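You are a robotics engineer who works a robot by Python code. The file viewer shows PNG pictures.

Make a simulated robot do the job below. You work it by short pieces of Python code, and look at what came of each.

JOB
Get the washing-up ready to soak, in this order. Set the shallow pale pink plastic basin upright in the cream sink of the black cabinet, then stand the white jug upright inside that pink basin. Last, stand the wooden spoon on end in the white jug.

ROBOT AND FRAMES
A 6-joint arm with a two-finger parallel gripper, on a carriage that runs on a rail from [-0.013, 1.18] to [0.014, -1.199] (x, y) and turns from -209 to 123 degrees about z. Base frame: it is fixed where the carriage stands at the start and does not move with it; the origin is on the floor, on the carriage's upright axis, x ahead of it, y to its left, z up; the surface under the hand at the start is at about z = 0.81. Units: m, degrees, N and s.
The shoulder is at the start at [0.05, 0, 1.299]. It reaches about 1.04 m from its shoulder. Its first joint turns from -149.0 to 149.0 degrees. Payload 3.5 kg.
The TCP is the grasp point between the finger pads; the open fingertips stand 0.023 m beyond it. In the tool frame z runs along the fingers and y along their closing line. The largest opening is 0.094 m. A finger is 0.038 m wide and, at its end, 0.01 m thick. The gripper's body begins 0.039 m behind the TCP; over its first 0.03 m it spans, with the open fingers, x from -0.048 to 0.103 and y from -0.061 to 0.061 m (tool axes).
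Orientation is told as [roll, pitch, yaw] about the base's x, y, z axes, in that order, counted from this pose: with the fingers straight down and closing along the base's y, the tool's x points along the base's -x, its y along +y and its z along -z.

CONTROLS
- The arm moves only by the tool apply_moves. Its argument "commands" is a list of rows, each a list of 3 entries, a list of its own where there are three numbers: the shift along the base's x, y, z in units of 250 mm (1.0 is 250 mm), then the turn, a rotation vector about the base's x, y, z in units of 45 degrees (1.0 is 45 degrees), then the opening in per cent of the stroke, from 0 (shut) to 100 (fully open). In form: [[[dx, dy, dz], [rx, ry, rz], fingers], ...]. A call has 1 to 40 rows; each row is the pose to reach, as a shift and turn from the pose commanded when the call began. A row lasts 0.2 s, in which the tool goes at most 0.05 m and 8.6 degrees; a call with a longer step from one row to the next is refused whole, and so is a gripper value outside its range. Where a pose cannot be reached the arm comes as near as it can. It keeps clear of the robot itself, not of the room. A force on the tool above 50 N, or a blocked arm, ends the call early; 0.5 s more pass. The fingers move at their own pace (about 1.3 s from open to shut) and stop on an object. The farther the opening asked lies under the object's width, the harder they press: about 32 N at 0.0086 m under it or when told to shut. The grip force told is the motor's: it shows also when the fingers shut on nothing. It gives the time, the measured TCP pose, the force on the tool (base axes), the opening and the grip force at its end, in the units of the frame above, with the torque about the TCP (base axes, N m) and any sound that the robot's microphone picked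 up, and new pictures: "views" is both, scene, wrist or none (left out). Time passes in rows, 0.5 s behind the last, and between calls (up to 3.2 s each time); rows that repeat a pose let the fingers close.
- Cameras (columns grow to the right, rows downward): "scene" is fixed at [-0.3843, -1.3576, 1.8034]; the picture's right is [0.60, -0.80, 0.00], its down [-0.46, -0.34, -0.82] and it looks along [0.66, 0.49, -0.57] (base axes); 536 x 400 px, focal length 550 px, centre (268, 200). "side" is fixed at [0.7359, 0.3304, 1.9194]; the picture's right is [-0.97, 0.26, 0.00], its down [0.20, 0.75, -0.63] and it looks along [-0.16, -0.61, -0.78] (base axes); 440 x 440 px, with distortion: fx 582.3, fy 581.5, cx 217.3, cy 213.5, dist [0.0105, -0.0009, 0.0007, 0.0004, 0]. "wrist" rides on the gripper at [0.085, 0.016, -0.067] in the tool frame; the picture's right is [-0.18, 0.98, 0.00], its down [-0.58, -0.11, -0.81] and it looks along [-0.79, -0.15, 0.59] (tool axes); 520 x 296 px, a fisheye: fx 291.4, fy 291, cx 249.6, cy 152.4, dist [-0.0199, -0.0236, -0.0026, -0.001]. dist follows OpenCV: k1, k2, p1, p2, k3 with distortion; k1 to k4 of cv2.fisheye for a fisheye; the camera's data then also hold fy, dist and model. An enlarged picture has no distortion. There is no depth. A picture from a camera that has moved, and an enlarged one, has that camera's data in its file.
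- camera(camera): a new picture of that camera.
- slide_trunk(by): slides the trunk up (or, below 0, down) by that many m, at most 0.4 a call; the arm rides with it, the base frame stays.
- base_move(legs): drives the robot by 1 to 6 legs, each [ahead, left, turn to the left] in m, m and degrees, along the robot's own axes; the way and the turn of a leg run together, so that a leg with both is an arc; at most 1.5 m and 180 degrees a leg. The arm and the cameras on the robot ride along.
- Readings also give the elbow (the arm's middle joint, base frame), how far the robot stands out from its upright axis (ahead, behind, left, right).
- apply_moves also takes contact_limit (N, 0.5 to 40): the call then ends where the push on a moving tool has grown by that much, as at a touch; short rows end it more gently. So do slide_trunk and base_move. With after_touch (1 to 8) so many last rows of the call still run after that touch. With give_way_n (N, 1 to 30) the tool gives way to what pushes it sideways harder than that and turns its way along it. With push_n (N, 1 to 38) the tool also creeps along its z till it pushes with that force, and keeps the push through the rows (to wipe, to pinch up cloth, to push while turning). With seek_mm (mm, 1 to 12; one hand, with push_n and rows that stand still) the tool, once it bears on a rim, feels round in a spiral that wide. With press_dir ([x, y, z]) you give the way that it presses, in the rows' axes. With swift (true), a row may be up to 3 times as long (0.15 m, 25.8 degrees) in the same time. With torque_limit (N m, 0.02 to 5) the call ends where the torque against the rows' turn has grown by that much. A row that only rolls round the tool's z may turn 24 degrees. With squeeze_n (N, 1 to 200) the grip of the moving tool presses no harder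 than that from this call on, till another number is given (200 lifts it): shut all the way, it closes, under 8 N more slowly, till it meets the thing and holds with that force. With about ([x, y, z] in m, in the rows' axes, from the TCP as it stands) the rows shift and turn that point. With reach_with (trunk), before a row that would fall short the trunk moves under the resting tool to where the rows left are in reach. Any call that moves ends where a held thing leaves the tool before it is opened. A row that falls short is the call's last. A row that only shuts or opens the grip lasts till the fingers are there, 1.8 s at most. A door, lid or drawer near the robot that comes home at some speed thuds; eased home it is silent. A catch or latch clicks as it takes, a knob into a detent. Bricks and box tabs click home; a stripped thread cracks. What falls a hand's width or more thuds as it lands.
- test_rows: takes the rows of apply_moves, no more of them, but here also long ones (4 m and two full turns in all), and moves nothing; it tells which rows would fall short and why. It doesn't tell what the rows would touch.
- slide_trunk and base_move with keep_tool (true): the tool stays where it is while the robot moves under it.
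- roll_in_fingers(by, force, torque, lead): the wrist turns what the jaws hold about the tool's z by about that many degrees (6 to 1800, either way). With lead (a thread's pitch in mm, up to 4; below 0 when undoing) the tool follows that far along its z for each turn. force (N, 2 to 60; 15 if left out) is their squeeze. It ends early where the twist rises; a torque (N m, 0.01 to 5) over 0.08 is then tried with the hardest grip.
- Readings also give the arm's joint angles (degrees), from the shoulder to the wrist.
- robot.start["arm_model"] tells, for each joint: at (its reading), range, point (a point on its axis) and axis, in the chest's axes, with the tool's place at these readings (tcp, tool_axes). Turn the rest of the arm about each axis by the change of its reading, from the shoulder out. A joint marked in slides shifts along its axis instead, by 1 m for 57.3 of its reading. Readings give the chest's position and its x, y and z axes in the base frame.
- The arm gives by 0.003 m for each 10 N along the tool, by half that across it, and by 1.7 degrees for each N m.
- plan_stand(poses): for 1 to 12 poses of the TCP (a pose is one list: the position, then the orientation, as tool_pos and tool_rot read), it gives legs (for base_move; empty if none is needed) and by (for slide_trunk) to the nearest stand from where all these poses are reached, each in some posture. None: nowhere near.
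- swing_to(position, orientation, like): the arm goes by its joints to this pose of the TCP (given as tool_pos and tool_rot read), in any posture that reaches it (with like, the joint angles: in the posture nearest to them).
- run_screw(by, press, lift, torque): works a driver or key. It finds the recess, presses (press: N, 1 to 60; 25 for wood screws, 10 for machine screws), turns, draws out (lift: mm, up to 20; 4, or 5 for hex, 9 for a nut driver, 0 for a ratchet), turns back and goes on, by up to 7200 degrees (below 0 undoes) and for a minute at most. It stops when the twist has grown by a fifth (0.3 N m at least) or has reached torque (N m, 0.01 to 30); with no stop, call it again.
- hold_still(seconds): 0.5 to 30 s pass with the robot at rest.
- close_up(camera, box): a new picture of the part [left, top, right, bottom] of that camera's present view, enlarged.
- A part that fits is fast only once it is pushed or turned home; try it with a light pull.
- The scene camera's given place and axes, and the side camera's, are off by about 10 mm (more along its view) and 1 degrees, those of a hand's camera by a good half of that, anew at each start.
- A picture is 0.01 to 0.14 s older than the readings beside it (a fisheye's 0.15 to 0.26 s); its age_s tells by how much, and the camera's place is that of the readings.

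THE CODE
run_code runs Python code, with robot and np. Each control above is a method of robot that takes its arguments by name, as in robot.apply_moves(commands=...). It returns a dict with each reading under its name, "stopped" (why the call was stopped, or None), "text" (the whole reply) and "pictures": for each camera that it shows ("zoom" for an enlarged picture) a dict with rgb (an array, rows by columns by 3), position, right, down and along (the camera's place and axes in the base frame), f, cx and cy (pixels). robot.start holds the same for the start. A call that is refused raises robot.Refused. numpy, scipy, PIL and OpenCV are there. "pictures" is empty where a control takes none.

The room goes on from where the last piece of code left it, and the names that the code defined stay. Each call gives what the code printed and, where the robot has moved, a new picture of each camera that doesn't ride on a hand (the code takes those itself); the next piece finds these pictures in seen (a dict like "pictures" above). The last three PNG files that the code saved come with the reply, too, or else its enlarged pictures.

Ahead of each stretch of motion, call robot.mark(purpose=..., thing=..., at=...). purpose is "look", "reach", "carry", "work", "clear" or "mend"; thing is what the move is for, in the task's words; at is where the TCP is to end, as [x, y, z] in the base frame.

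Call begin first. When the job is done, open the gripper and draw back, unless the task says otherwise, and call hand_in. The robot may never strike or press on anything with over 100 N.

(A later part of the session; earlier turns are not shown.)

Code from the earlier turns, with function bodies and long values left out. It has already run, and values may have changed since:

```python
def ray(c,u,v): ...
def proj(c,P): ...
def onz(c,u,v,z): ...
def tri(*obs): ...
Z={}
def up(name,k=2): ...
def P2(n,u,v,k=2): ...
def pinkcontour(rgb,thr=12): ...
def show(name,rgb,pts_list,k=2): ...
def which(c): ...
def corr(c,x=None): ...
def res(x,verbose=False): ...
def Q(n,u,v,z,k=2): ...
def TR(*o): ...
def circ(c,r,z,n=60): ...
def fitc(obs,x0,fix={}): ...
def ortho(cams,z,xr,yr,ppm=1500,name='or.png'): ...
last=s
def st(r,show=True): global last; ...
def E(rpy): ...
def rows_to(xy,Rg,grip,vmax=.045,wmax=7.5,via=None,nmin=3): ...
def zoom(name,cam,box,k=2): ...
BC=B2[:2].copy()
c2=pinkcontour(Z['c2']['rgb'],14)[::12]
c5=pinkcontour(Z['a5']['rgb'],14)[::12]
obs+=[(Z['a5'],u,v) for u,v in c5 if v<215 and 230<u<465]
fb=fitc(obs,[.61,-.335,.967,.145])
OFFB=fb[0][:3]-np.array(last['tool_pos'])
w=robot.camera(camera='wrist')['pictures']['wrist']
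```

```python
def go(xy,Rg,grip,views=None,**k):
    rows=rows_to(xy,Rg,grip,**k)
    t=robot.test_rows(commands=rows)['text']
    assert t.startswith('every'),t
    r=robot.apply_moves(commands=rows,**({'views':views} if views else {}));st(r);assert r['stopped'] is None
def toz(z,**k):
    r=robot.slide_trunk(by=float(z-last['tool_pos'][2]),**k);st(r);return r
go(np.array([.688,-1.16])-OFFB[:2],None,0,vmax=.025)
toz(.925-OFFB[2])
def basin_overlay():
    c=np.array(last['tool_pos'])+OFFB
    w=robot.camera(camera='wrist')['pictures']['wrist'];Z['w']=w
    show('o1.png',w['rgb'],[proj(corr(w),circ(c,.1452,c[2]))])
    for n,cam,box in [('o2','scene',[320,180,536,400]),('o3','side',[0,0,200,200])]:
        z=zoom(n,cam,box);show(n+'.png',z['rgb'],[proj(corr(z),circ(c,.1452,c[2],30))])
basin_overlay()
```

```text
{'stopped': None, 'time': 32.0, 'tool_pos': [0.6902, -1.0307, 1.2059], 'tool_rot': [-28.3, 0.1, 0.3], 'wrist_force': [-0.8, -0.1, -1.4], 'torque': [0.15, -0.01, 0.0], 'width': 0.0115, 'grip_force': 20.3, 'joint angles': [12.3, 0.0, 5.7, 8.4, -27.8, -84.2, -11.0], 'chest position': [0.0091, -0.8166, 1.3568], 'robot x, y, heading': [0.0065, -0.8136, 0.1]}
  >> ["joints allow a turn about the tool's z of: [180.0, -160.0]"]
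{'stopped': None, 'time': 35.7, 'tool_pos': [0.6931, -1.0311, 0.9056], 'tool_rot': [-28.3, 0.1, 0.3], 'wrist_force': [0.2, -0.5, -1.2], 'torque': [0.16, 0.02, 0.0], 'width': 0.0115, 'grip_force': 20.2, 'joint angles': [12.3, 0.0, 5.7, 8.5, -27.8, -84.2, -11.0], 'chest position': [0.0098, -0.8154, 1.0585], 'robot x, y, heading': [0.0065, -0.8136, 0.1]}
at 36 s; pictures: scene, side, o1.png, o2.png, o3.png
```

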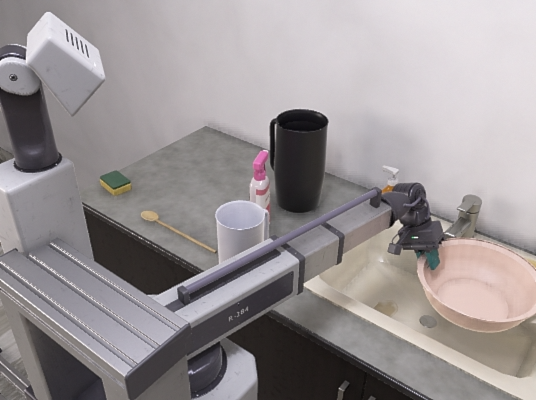

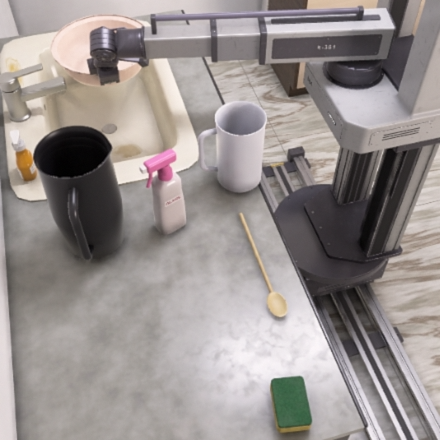

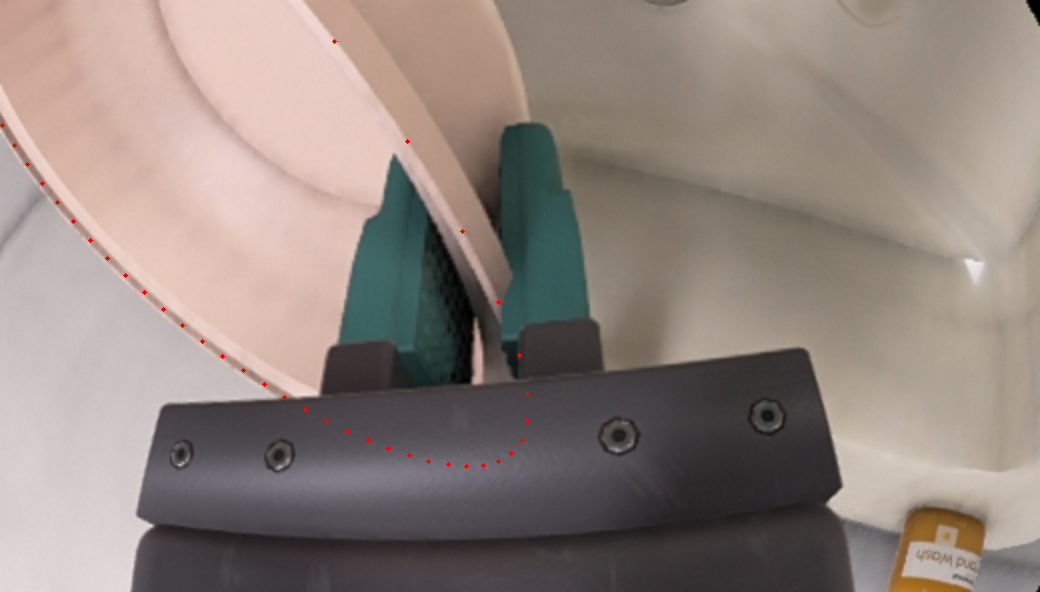

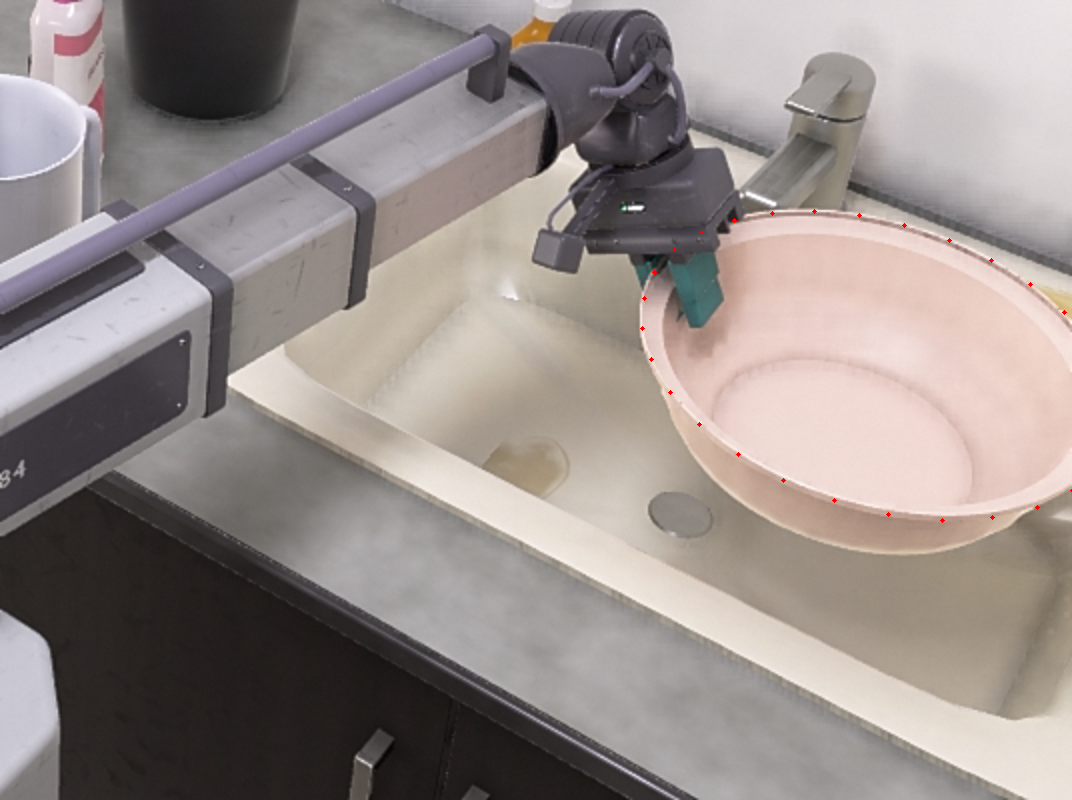

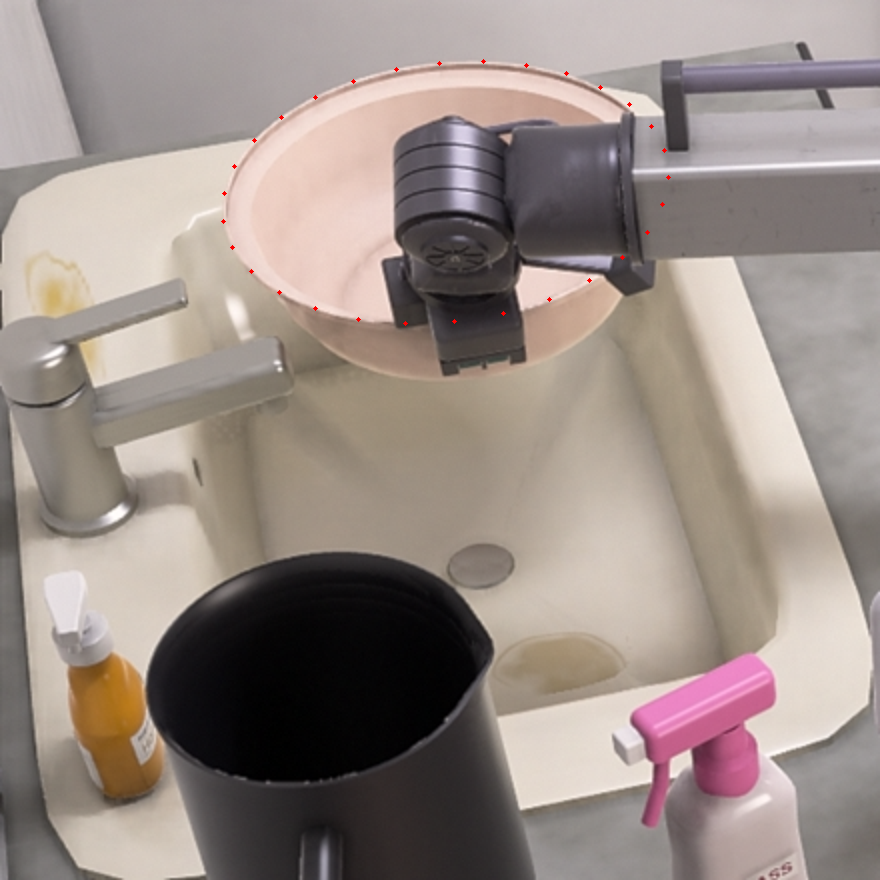

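```python
toz(.854-OFFB[2])
assert last['stopped'] is None and abs(last['torque'][0]-.16)<.08 and abs(last['torque'][1])<.08
go(np.array([.716,-1.138])-OFFB[:2],None,0,vmax=.015)
toz(.795-OFFB[2])
assert last['stopped'] is None and abs(last['torque'][0]-.16)<.08 and abs(last['torque'][1])<.08
toz(.774-OFFB[2],contact_limit=2)
basin_overlay()
```

```text
{'stopped': None, 'time': 36.9, 'tool_pos': [0.6924, -1.0319, 0.8363], 'tool_rot': [-28.3, 0.1, 0.3], 'wrist_force': [0.7, -0.3, -1.7], 'torque': [0.15, 0.01, 0.0], 'width': 0.0115, 'grip_force': 19.7, 'joint angles': [12.3, 0.0, 5.7, 8.5, -27.8, -84.2, -11.0], 'chest position': [0.0096, -0.816, 0.9879], 'robot x, y, heading': [0.0065, -0.8135, 0.1]}
{'stopped': None, 'time': 38.2, 'tool_pos': [0.7207, -1.0083, 0.8374], 'tool_rot': [-28.4, 0.1, 0.3], 'wrist_force': [0.0, -0.3, -1.5], 'torque': [0.18, -0.04, 0.0], 'width': 0.0115, 'grip_force': 19.9, 'joint angles': [9.9, 0.0, 6.4, 9.1, -28.0, -85.4, -8.8], 'chest position': [0.0097, -0.8154, 0.9895], 'robot x, y, heading': [0.0065, -0.8136, 0.1]}
  >> ["joints allow a turn about the tool's z of: [180.0, -160.0]"]
{'stopped': None, 'time': 39.5, 'tool_pos': [0.7214, -1.0089, 0.7786], 'tool_rot': [-28.3, 0.1, 0.3], 'wrist_force': [-0.3, 0.3, -1.2], 'torque': [0.15, -0.05, 0.01], 'width': 0.0115, 'grip_force': 20.1, 'joint angles': [9.9, 0.0, 6.4, 9.1, -27.9, -85.4, -8.8], 'chest position': [0.0092, -0.8148, 0.9292], 'robot x, y, heading': [0.0065, -0.8136, 0.1]}
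{'stopped': 'the force on the tool changed by as much as was asked; the commanded pose is now the measured one', 'time': 41.7, 'tool_pos': [0.7213, -1.0091, 0.7552], 'tool_rot': [-28.6, 0.1, 0.4], 'wrist_force': [0.1, 1.3, 2.5], 'torque': [0.0, -0.03, 0.01], 'width': 0.0115, 'grip_force': 20.3, 'joint angles': [9.8, 0.0, 6.4, 9.1, -28.3, -85.4, -8.8], 'chest position': [0.0102, -0.8159, 0.9063], 'robot x, y, heading': [0.0065, -0.8136, 0.1]}
  >> ['stopped: the force on the tool changed by as much as was asked; the commanded pose is now the measured one']
at 42 s; pictures: scene, side, o1.png, o2.png, o3.png
```

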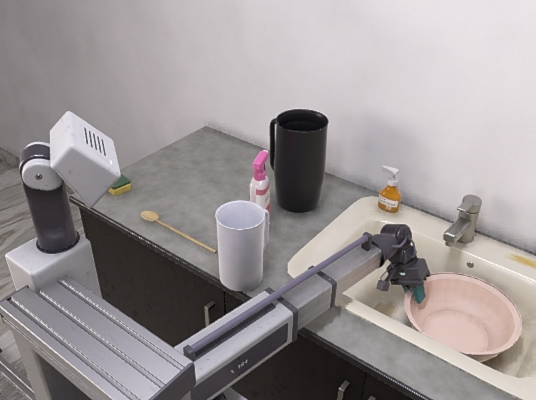

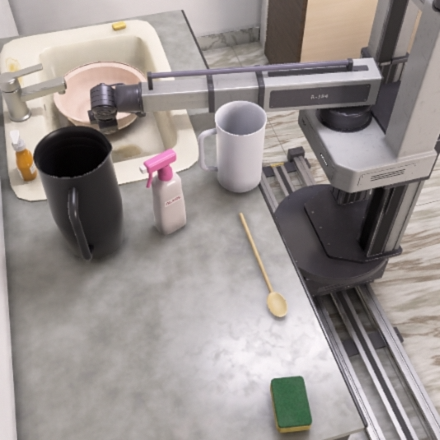

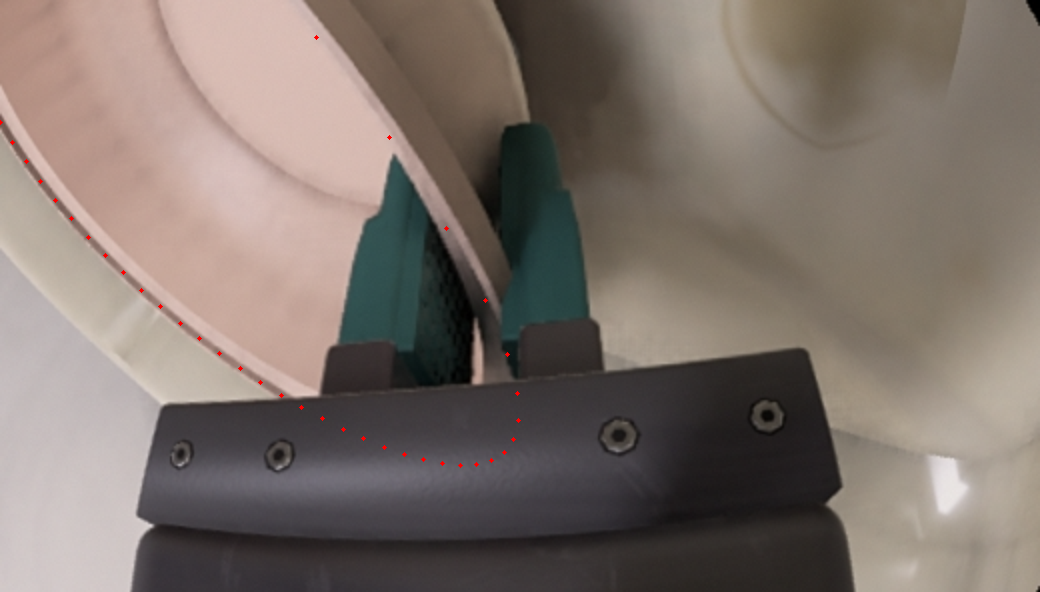

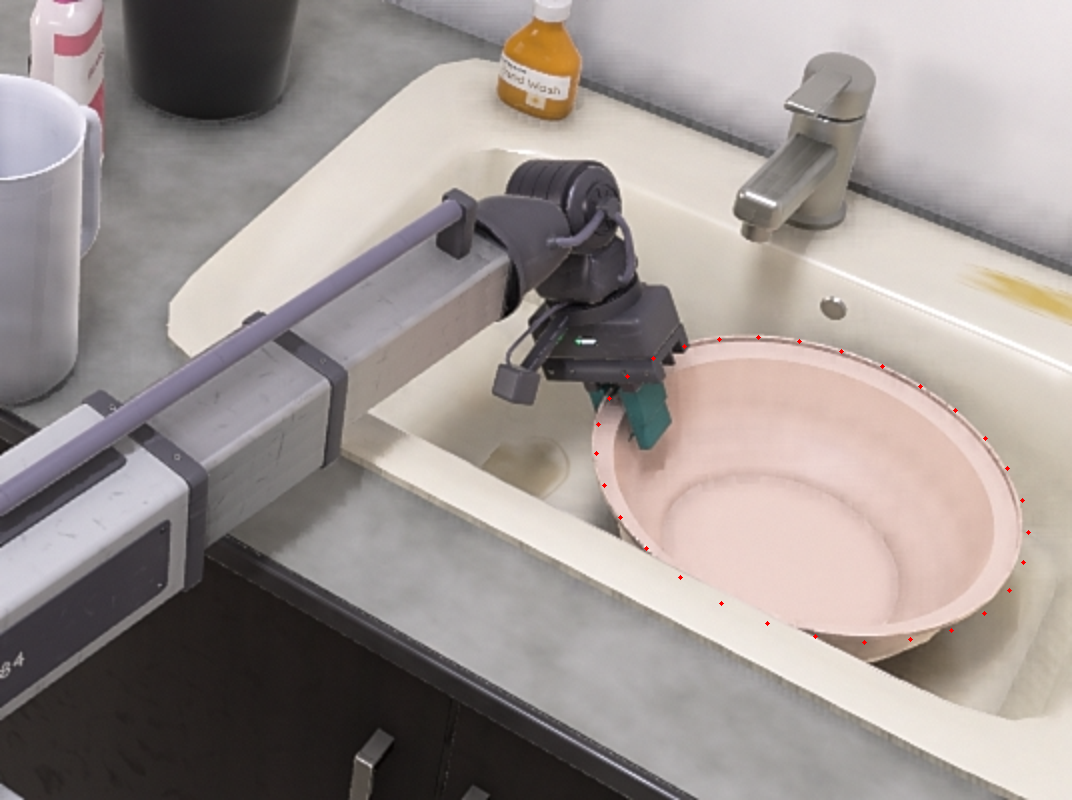

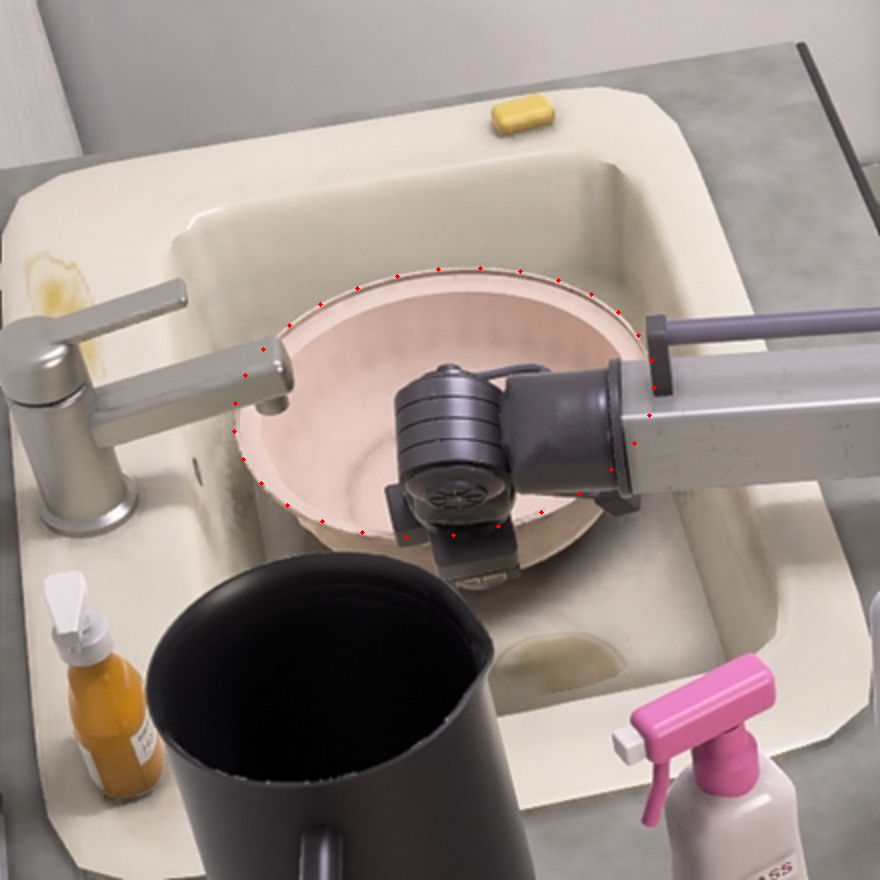

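```python
p=last['tool_pos']
robot.mark(purpose='clear',thing='pale pink plastic basin',at=[p[0],p[1],p[2]+.345])
st(robot.apply_moves(commands=[[[0,0,0],[0,0,0],100]]))
assert last['width']>.088
st(robot.slide_trunk(by=.345))
jr2=[P2('sj',*p) for p in [(278,225),(482,85),(694,225),(490,366),(340,123),(630,122),(340,325),(632,328)]]
jr3=[P2('n',*p) for p in [(320,187),(500,75),(683,180),(500,288),(380,101),(620,100),(380,260),(622,260)]]
JF=fitc(jr2+jr3,[.425,-.645,1.015,.059]);print(JF)
JC=JF[0]
def axdist(n,u,v,C):
    c,uu,vv=P2(n,u,v);c=corr(c);d=ray(c,uu,vv);o=np.array(c['position'])
    t=((np.array(C[:2])-o[:2])@d[:2])/(d[:2]@d[:2]);q=o+t*d
    return np.linalg.norm(q[:2]-C[:2]),q[2]
for a,b in [((278,225),(694,225)),((286,275),(684,275)),((290,400),(673,400)),((293,520),(662,520)),((298,690),(647,690))]:
    print(axdist('sj',*a,JC),axdist('sj',*b,JC))
zoom('b1','scene',[380,250,536,380]);zoom('b2','side',[30,40,170,160]);zoom('sj2','side',[180,90,290,200]);
```

```text
{'stopped': None, 'time': 43.3, 'tool_pos': [0.7215, -1.0091, 0.7553], 'tool_rot': [-28.3, 0.3, 0.5], 'wrist_force': [0.5, -0.1, 0.1], 'torque': [-0.02, 0.0, 0.02], 'width': 0.0936, 'grip_force': 0.1, 'joint angles': [9.9, 0.0, 6.4, 9.1, -28.0, -85.5, -9.0], 'chest position': [0.0091, -0.8145, 0.9075], 'robot x, y, heading': [0.0065, -0.8136, 0.1]}
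  >> ['mean force: [0.07, 0.06, 0.34]', "joints allow a turn about the tool's z of: [180.0, -160.0]"]
{'stopped': None, 'time': 47.6, 'tool_pos': [0.7222, -1.009, 1.1015], 'tool_rot': [-28.2, 0.3, 0.5], 'wrist_force': [-0.4, 0.4, 0.2], 'torque': [-0.03, -0.03, 0.02], 'width': 0.0936, 'grip_force': 0.1, 'joint angles': [9.9, 0.0, 6.4, 9.1, -27.9, -85.5, -9.1], 'chest position': [0.0089, -0.8158, 1.2531], 'robot x, y, heading': [0.0065, -0.8136, 0.1]}
(array([ 0.4256, -0.6436,  1.0149,  0.0602]), np.float64(0.0013352659949889406))
(np.float64(0.059383553145021466), np.float64(1.0141815356023942)) (np.float64(0.060044329682431896), np.float64(1.0186000753510558))
(np.float64(0.05723383428631466), np.float64(0.9948196699713027)) (np.float64(0.05831237680688256), np.float64(0.9992435179331419))
(np.float64(0.05643230829634407), np.float64(0.9447839765821103)) (np.float64(0.05795209737896603), np.float64(0.9494843772384203))
(np.float64(0.05587686611926072), np.float64(0.893984601947859)) (np.float64(0.057452204397082186), np.float64(0.898925447312477))
(np.float64(0.05479325970662727), np.float64(0.8168617378385297)) (np.float64(0.05687846187930282), np.float64(0.8222067284112706))
at 48 s; pictures: scene, side, b1.png, b2.png, sj2.png
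```

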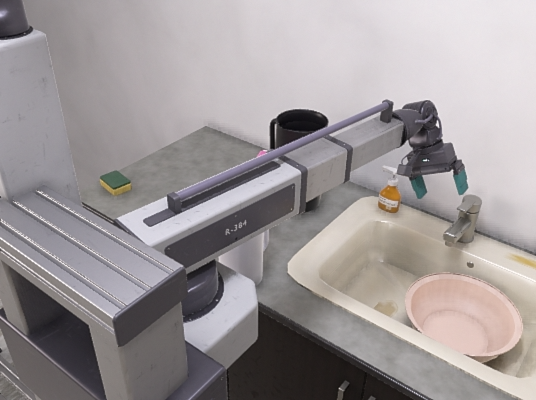

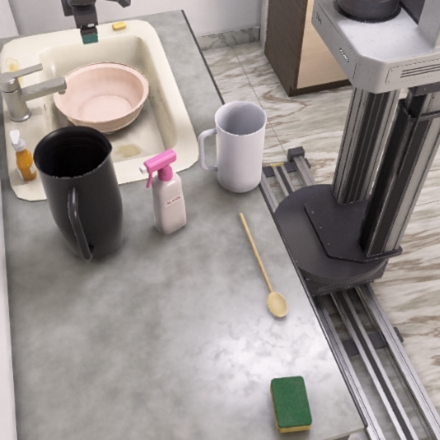

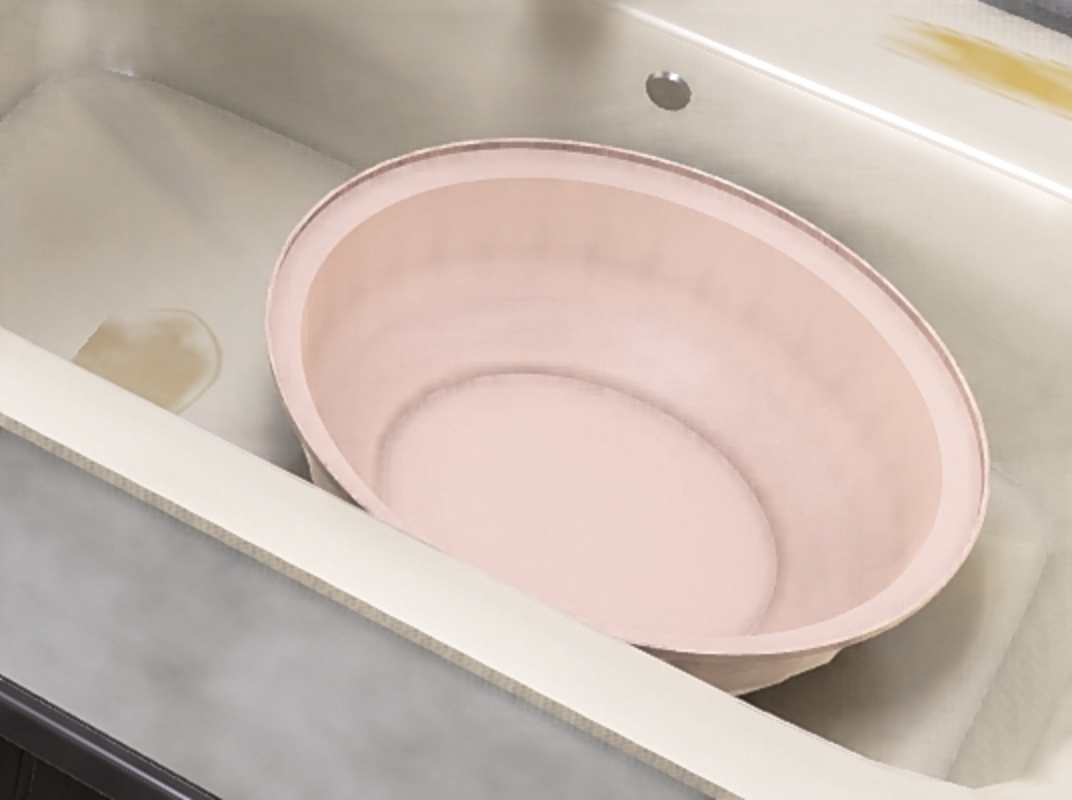

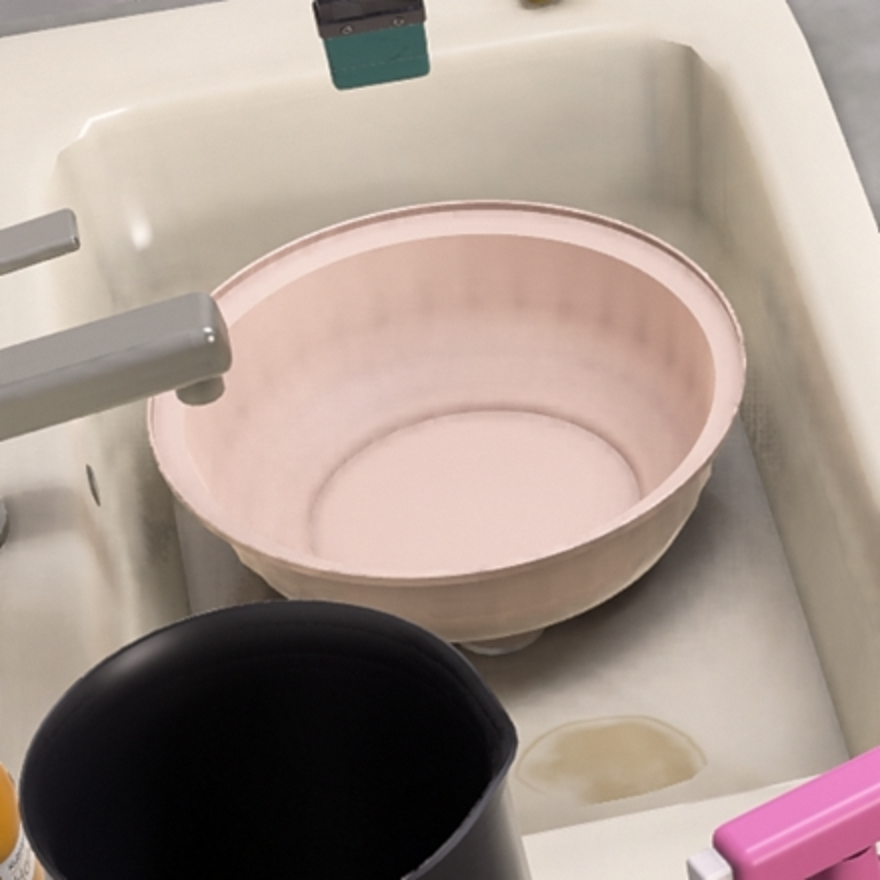

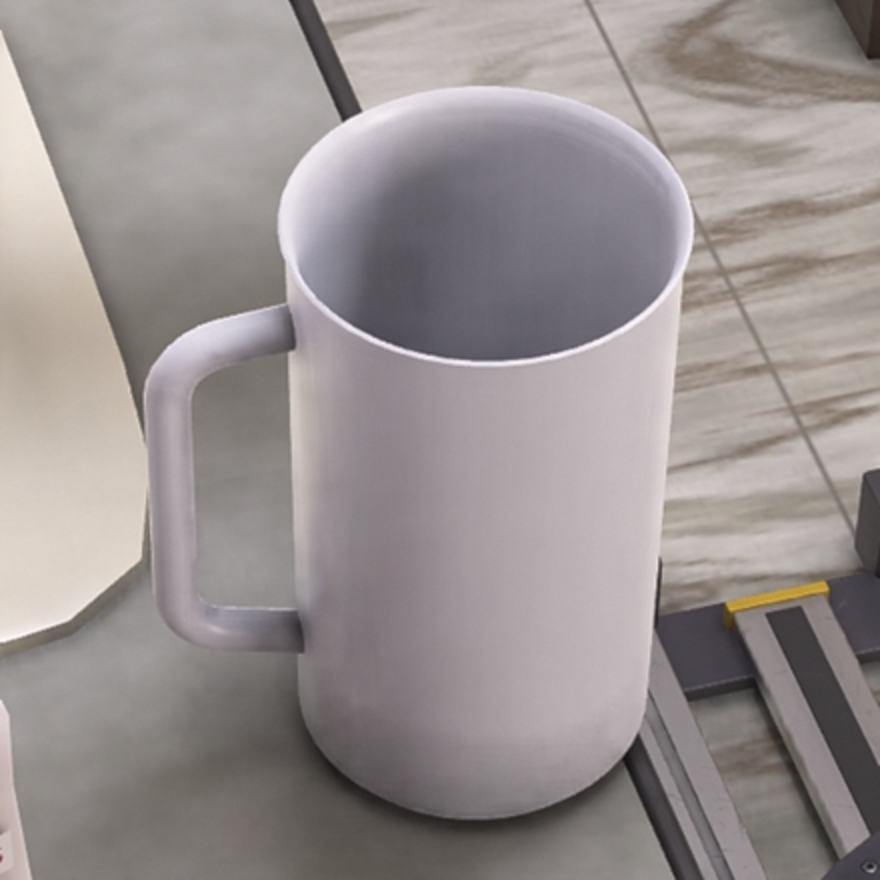

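```python
BS=fitc([P2('b1',*p) for p in [(265,320),(330,193),(520,138),(780,208),(989,475),(930,607),(755,654)]]+[P2('b2',*p) for p in [(147,420),(490,200),(746,370),(420,578),(300,238),(670,245),(640,515),(230,538)]],[.716,-1.138,.775,.145]);print(BS)
BF=fitc([P2('b1',*p) for p in [(380,470),(430,395),(530,372),(680,420),(778,560),(755,630)]]+[P2('b2',*p) for p in [(312,530),(370,445),(500,409),(600,438),(641,495)]],[.716,-1.138,.69,.083]);print(BF)
GJ=np.array([.4252,-.5888,.998]);RJ=E([-2.5,0,0])
robot.mark(purpose='reach',thing='white jug',at=GJ.tolist())
go(GJ[:2],RJ,70,views='wrist')
def jug_overlay(C,cams=True):
    w=robot.camera(camera='wrist')['pictures']['wrist'];Z['w']=w
    show('o1.png',w['rgb'],[proj(corr(w),circ(C,.0597,C[2]))])
jug_overlay(JC)
```

```text
(array([ 0.7169, -1.1362,  0.7715,  0.1442]), np.float64(0.0034654392239991394))
(array([ 0.7171, -1.1349,  0.6862,  0.083 ]), np.float64(0.001535864470887563))
{'stopped': None, 'time': 50.0, 'tool_pos': [0.5682, -0.7933, 1.0857], 'tool_rot': [-14.9, -0.2, 0.2], 'wrist_force': [-0.9, -0.3, 0.5], 'torque': [0.03, 0.02, 0.01], 'width': 0.0654, 'grip_force': 0.0, 'joint angles': [-7.2, 0.0, 1.9, 4.5, -14.9, -91.7, 7.1], 'chest position': [0.0091, -0.8159, 1.2529], 'robot x, y, heading': [0.0065, -0.8136, 0.1]}
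  >> ["out of reach, approached as far as the arm can: row 10 (row 10: the arm can't take that pose from this posture; short by 0.032 m and 2.0 degrees)", "joints allow a turn about the tool's z of: [160.0, -180.0]"]
at 50 s; pictures: scene, side, o1.png
```

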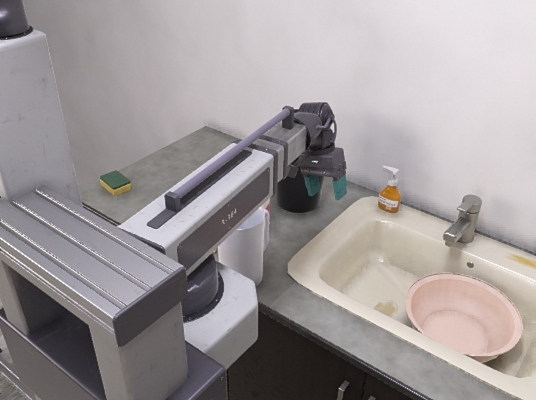

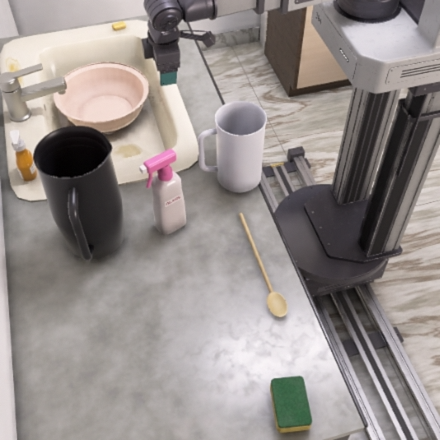

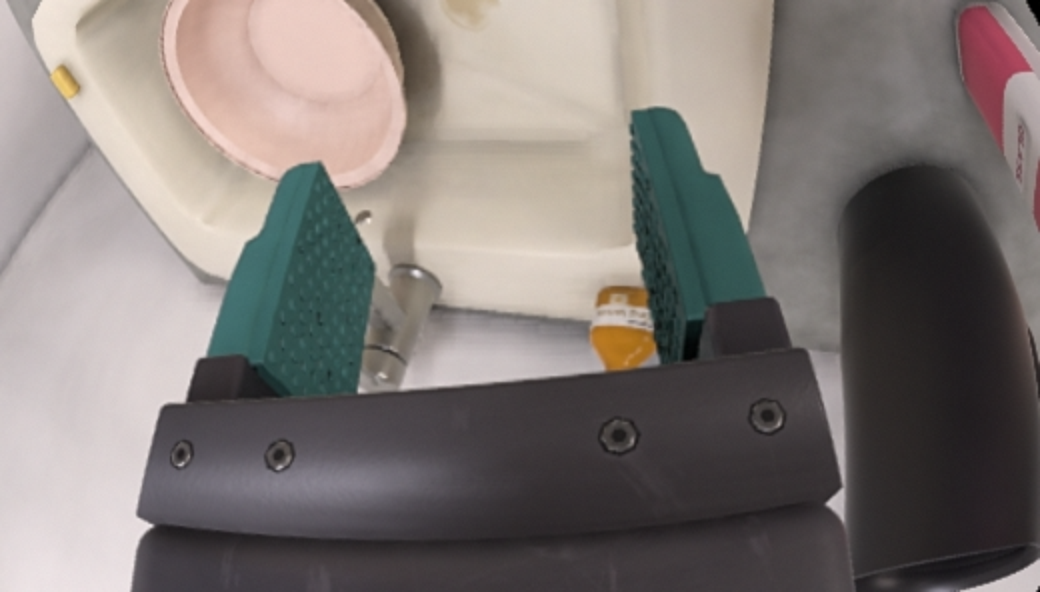

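```python
rows=rows_to(GJ[:2],RJ,70,vmax=.035)
for dz in [-.005,-.004,-.003,-.002,-.001,0,.001,.002,.003,.004,.005]:
    rr=[[[a[0],a[1],a[2]+dz/.25],b,g] for a,b,g in rows]
    print(dz,robot.test_rows(commands=rr)['text'][:150])
```

```text
-0.005 would fall short: row 1, 2, 3, 4, 5, 6, 7, 9 (row 1: the arm can't take that pose from this posture; short by 0.006 m and 0.0 degrees; no clear postur
-0.004 would fall short: row 1 (row 1: the arm can't take that pose from this posture; short by 0.004 m and 0.0 degrees; another posture of the arm reaches t
-0.003 every row is in reach
-0.002 every row is in reach
-0.001 every row is in reach
0 would fall short: row 8, 10, 11 (row 8: the arm can't take that pose from this posture; short by 0.021 m and 1.0 degrees; no clear posture reaches the
0.001 would fall short: row 2, 3, 4, 6, 7, 8, 9, 10, 11 (row 2: the arm can't take that pose from this posture; short by 0.009 m and 0.0 degrees; no clear p
0.002 would fall short: row 1, 2, 3, 4, 5, 6, 7, 8, 9, 10, 11 (row 1: the arm can't take that pose from this posture; short by 0.005 m and 0.0 degrees; no c
0.003 would fall short: row 1, 2, 3, 4, 5, 6, 7, 8, 9, 10, 11 (row 1: the arm can't take that pose from this posture; short by 0.006 m and 0.0 degrees; no c
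0.004 would fall short: row 1, 2, 3, 4, 5, 6, 7, 8, 9, 10, 11 (row 1: the arm can't take that pose from this posture; short by 0.007 m and 0.0 degrees; no c
0.005 would fall short: row 1, 2, 3, 4, 5, 6, 7, 8, 9, 10, 11 (row 1: the arm can't take that pose from this posture; short by 0.008 m and 0.0 degrees; no c
at 50 s; pictures: scene, side
```

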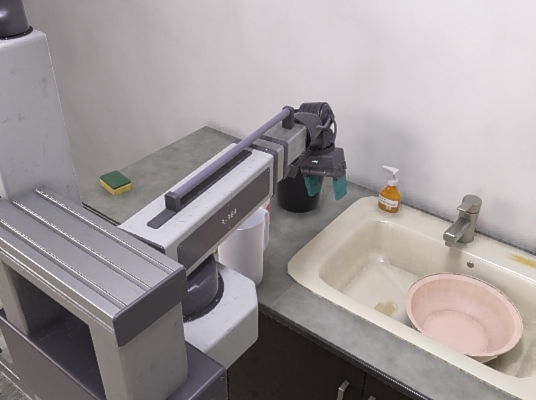

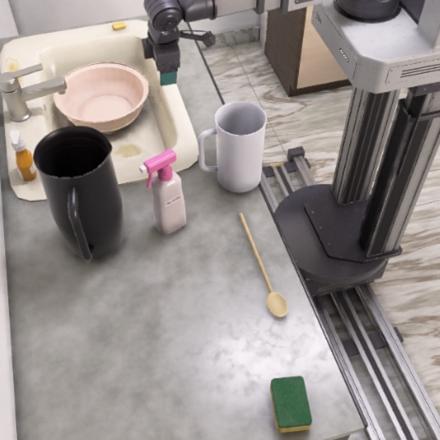

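```python
def fix_z(rows):
    ok=[]
    for dz in np.arange(-.005,.0051,.0005):
        rr=[[[a[0],a[1],a[2]+dz/.25],b,g] for a,b,g in rows]
        t=robot.test_rows(commands=rr)['text']
        if t.startswith('every'): ok.append(dz)
    assert len(ok)>=3,(ok,robot.test_rows(commands=rows)['text'])
    dz=float(np.median(ok));print('dz window',np.round(ok,4))
    return [[[a[0],a[1],a[2]+dz/.25],b,g] for a,b,g in rows]
def go(xy,Rg,grip,views=None,**k):
    rows=fix_z(rows_to(xy,Rg,grip,**k))
    r=robot.apply_moves(commands=rows,**({'views':views} if views else {}));st(r)
    assert r['stopped'] is None and np.linalg.norm(np.array(r['tool_pos'][:2])-xy)<.006
go(GJ[:2],RJ,70,vmax=.04)
jug_overlay(JC)
```

```text
dz window [-0.0035 -0.003  -0.0025 -0.002  -0.0015 -0.001  -0.0005]
{'stopped': None, 'time': 52.3, 'tool_pos': [0.4233, -0.5846, 1.0812], 'tool_rot': [-2.5, 0.2, -0.1], 'wrist_force': [-0.3, 0.4, 0.4], 'torque': [0.0, 0.01, -0.01], 'width': 0.0654, 'grip_force': 0.1, 'joint angles': [-32.8, 0.0, 0.1, 1.9, -2.0, -91.5, 33.3], 'chest position': [0.0088, -0.8158, 1.2534], 'robot x, y, heading': [0.0065, -0.8136, 0.1]}
  >> ["joints allow a turn about the tool's z of: [0.0, 0.0]"]
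at 52 s; pictures: scene, side, o1.png
```

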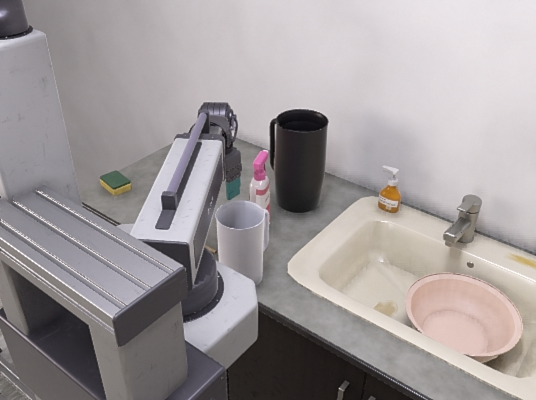

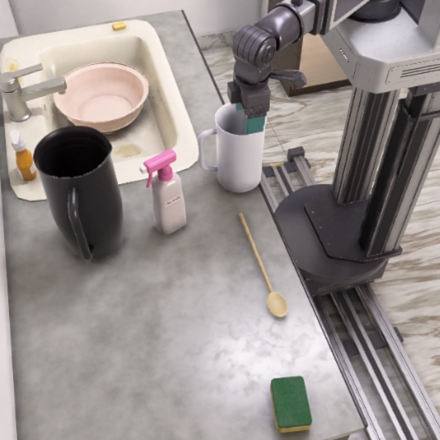

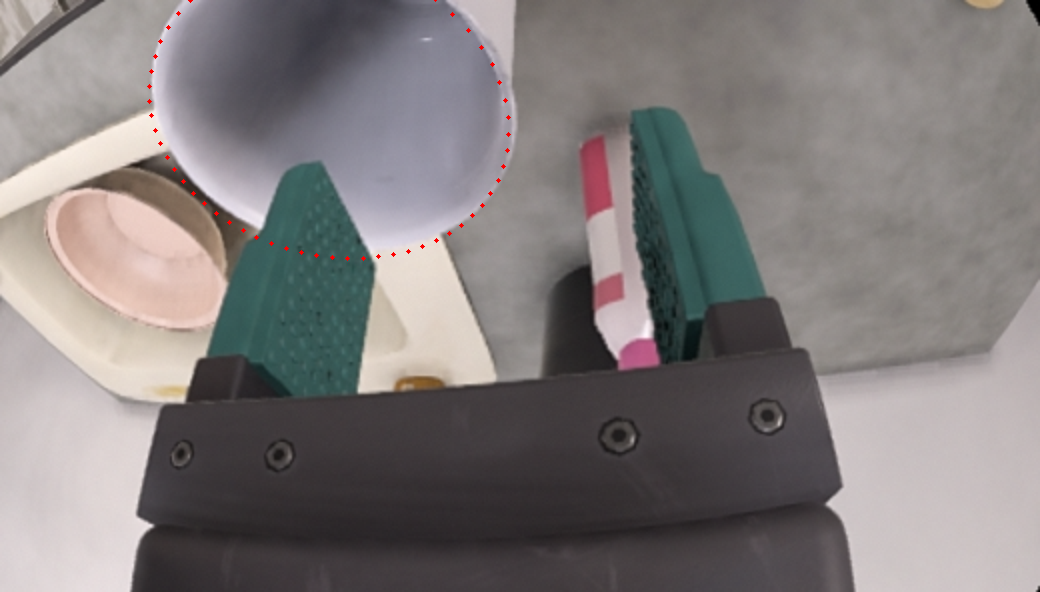

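```python
Z['wj']=Z['w']
print(fitc([P2('wj',*p) for p in [(153,70),(175,15),(165,140),(210,200),(400,250),(470,218),(510,160),(516,110),(495,50),(460,8)]],[.425,-.645,1.015,.059],{3:.0597}))
toz(GJ[2])
jug_overlay(JC);zoom('sj2','side',[180,70,310,200]);
```

```text
(array([ 0.4242, -0.6411,  1.0144,  0.0597]), np.float64(0.00039349324256204854))
{'stopped': None, 'time': 53.9, 'tool_pos': [0.4234, -0.5855, 0.9985], 'tool_rot': [-2.4, 0.2, -0.2], 'wrist_force': [0.6, 0.2, -0.4], 'torque': [-0.01, 0.01, 0.01], 'width': 0.0654, 'grip_force': 0.0, 'joint angles': [-32.7, 0.0, 0.1, 1.9, -1.8, -91.5, 33.2], 'chest position': [0.0086, -0.8168, 1.1689], 'robot x, y, heading': [0.0065, -0.8136, 0.1]}
at 54 s; pictures: scene, side, o1.png, sj2.png
```

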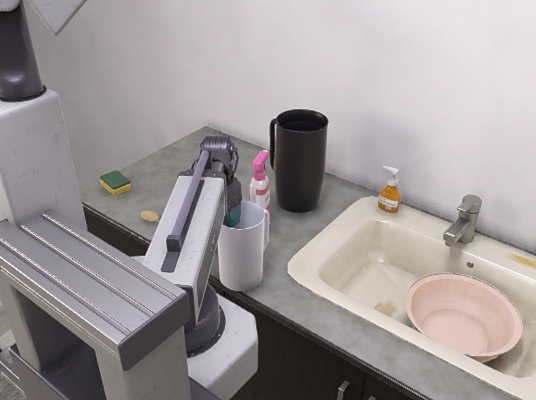

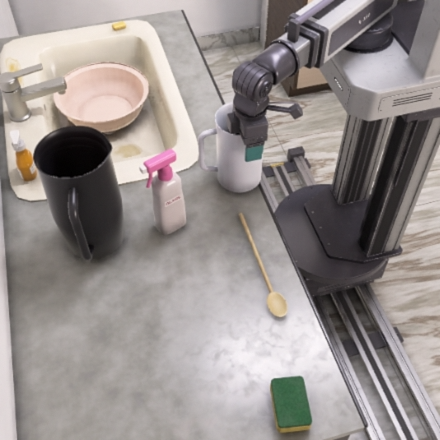

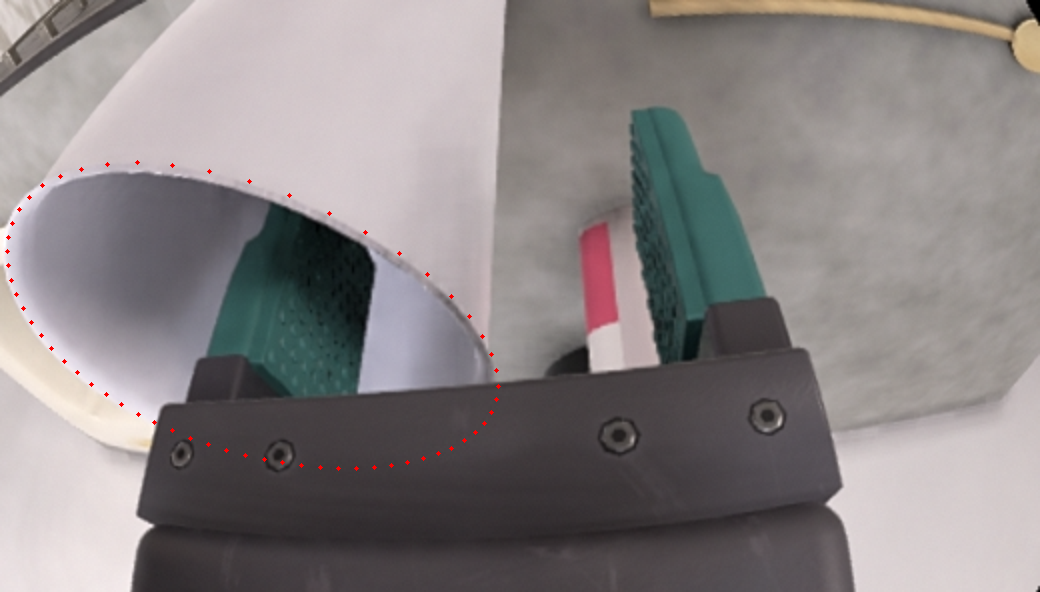

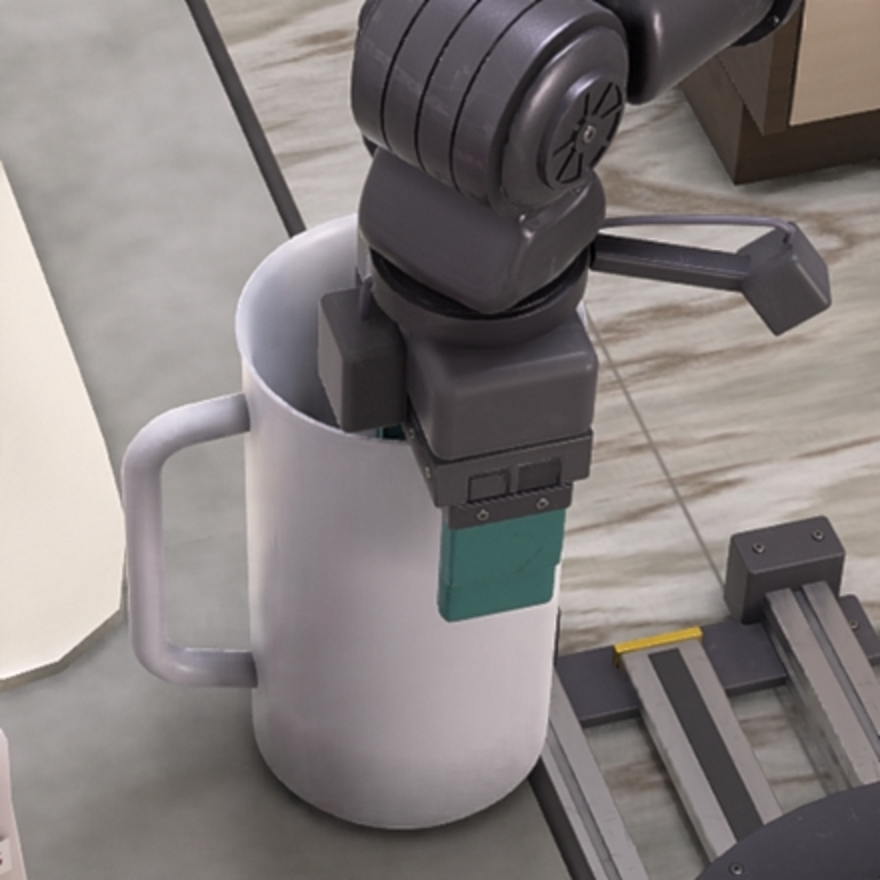

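```python
Z['wsp']=Z['w']
rows=fix_z([[[.001/.25,-.002/.25,0],[0,0,0],g] for g in [50,30,18,10]])
rows.append([rows[-1][0],[0,0,0],0])
st(robot.apply_moves(commands=rows,squeeze_n=24))
jug_overlay(JC);zoom('sj2','side',[180,70,310,200]);
```

```text
dz window [-0.0025 -0.002  -0.0015 -0.001  -0.0005 -0.      0.0005  0.001   0.0015
  0.002   0.0025]
{'stopped': None, 'time': 56.5, 'tool_pos': [0.4243, -0.5864, 0.9976], 'tool_rot': [-2.2, 0.3, -0.1], 'wrist_force': [0.5, 0.0, -1.3], 'torque': [0.06, -0.01, -0.03], 'width': 0.0068, 'grip_force': 29.3, 'joint angles': [-32.5, 0.0, 0.1, 1.9, -1.7, -91.5, 33.0], 'chest position': [0.0087, -0.8167, 1.1688], 'robot x, y, heading': [0.0065, -0.8136, 0.1]}
  >> ['mean force: [0.09, 0.12, 0.02]', "joints allow a turn about the tool's z of: [140.0, -200.0]"]
at 57 s; pictures: scene, side, o1.png, sj2.png
```

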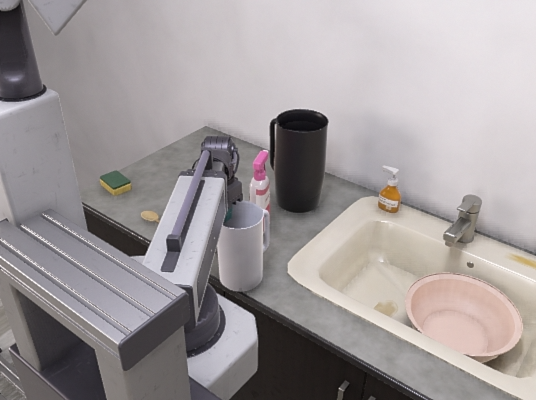

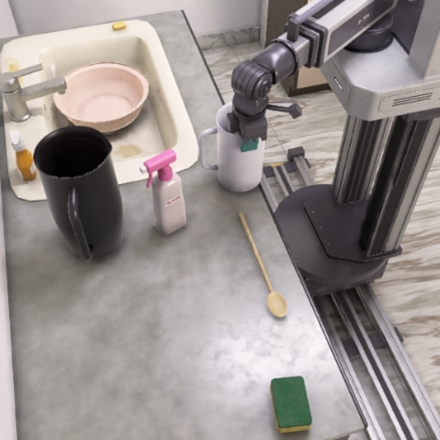

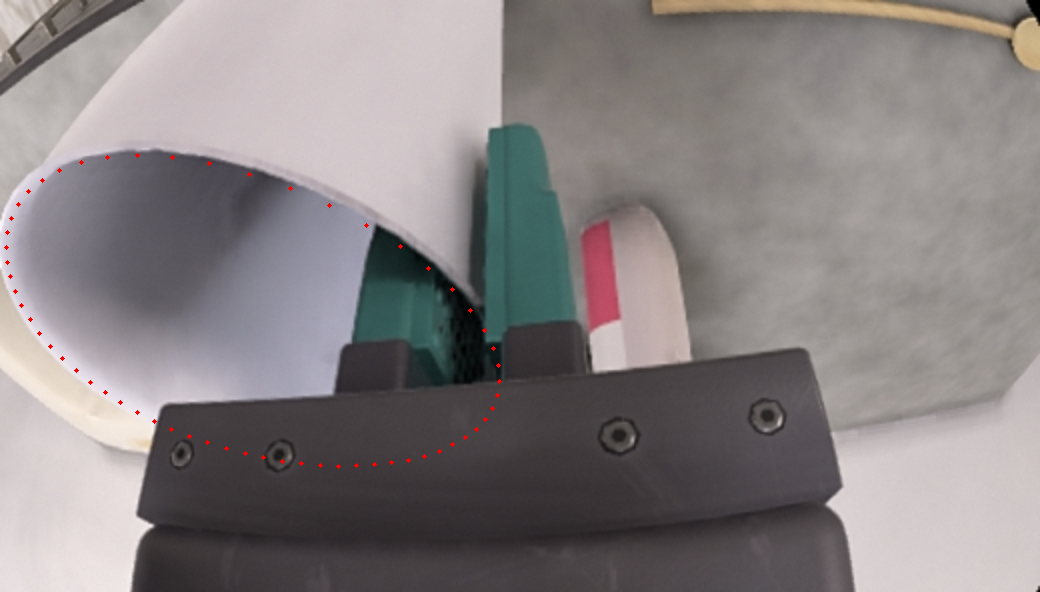

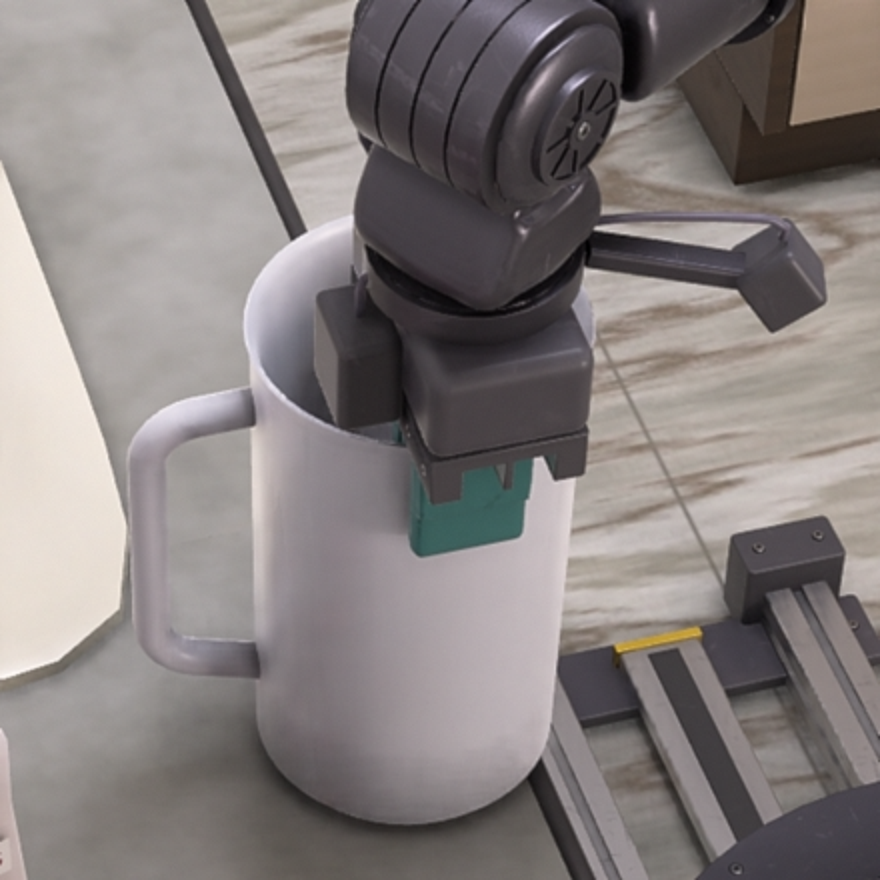

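```python
robot.mark(purpose='carry',thing='white jug',at=[.72,-1.08,.876])
st(robot.slide_trunk(by=.055))
jug_overlay(JC+[0,0,.055,0]);zoom('sj3','side',[180,65,310,195]);zoom('cj3','scene',[185,170,305,290]);
```

```text
{'stopped': None, 'time': 57.8, 'tool_pos': [0.4233, -0.5861, 1.0537], 'tool_rot': [-2.4, 0.0, -0.2], 'wrist_force': [0.6, 0.1, -1.4], 'torque': [0.06, 0.0, -0.04], 'width': 0.0068, 'grip_force': 29.3, 'joint angles': [-32.7, 0.0, 0.1, 1.9, -2.0, -91.4, 33.2], 'chest position': [0.0085, -0.8159, 1.2248], 'robot x, y, heading': [0.0065, -0.8136, 0.1]}
at 58 s; pictures: scene, side, o1.png, sj3.png, cj3.png
```

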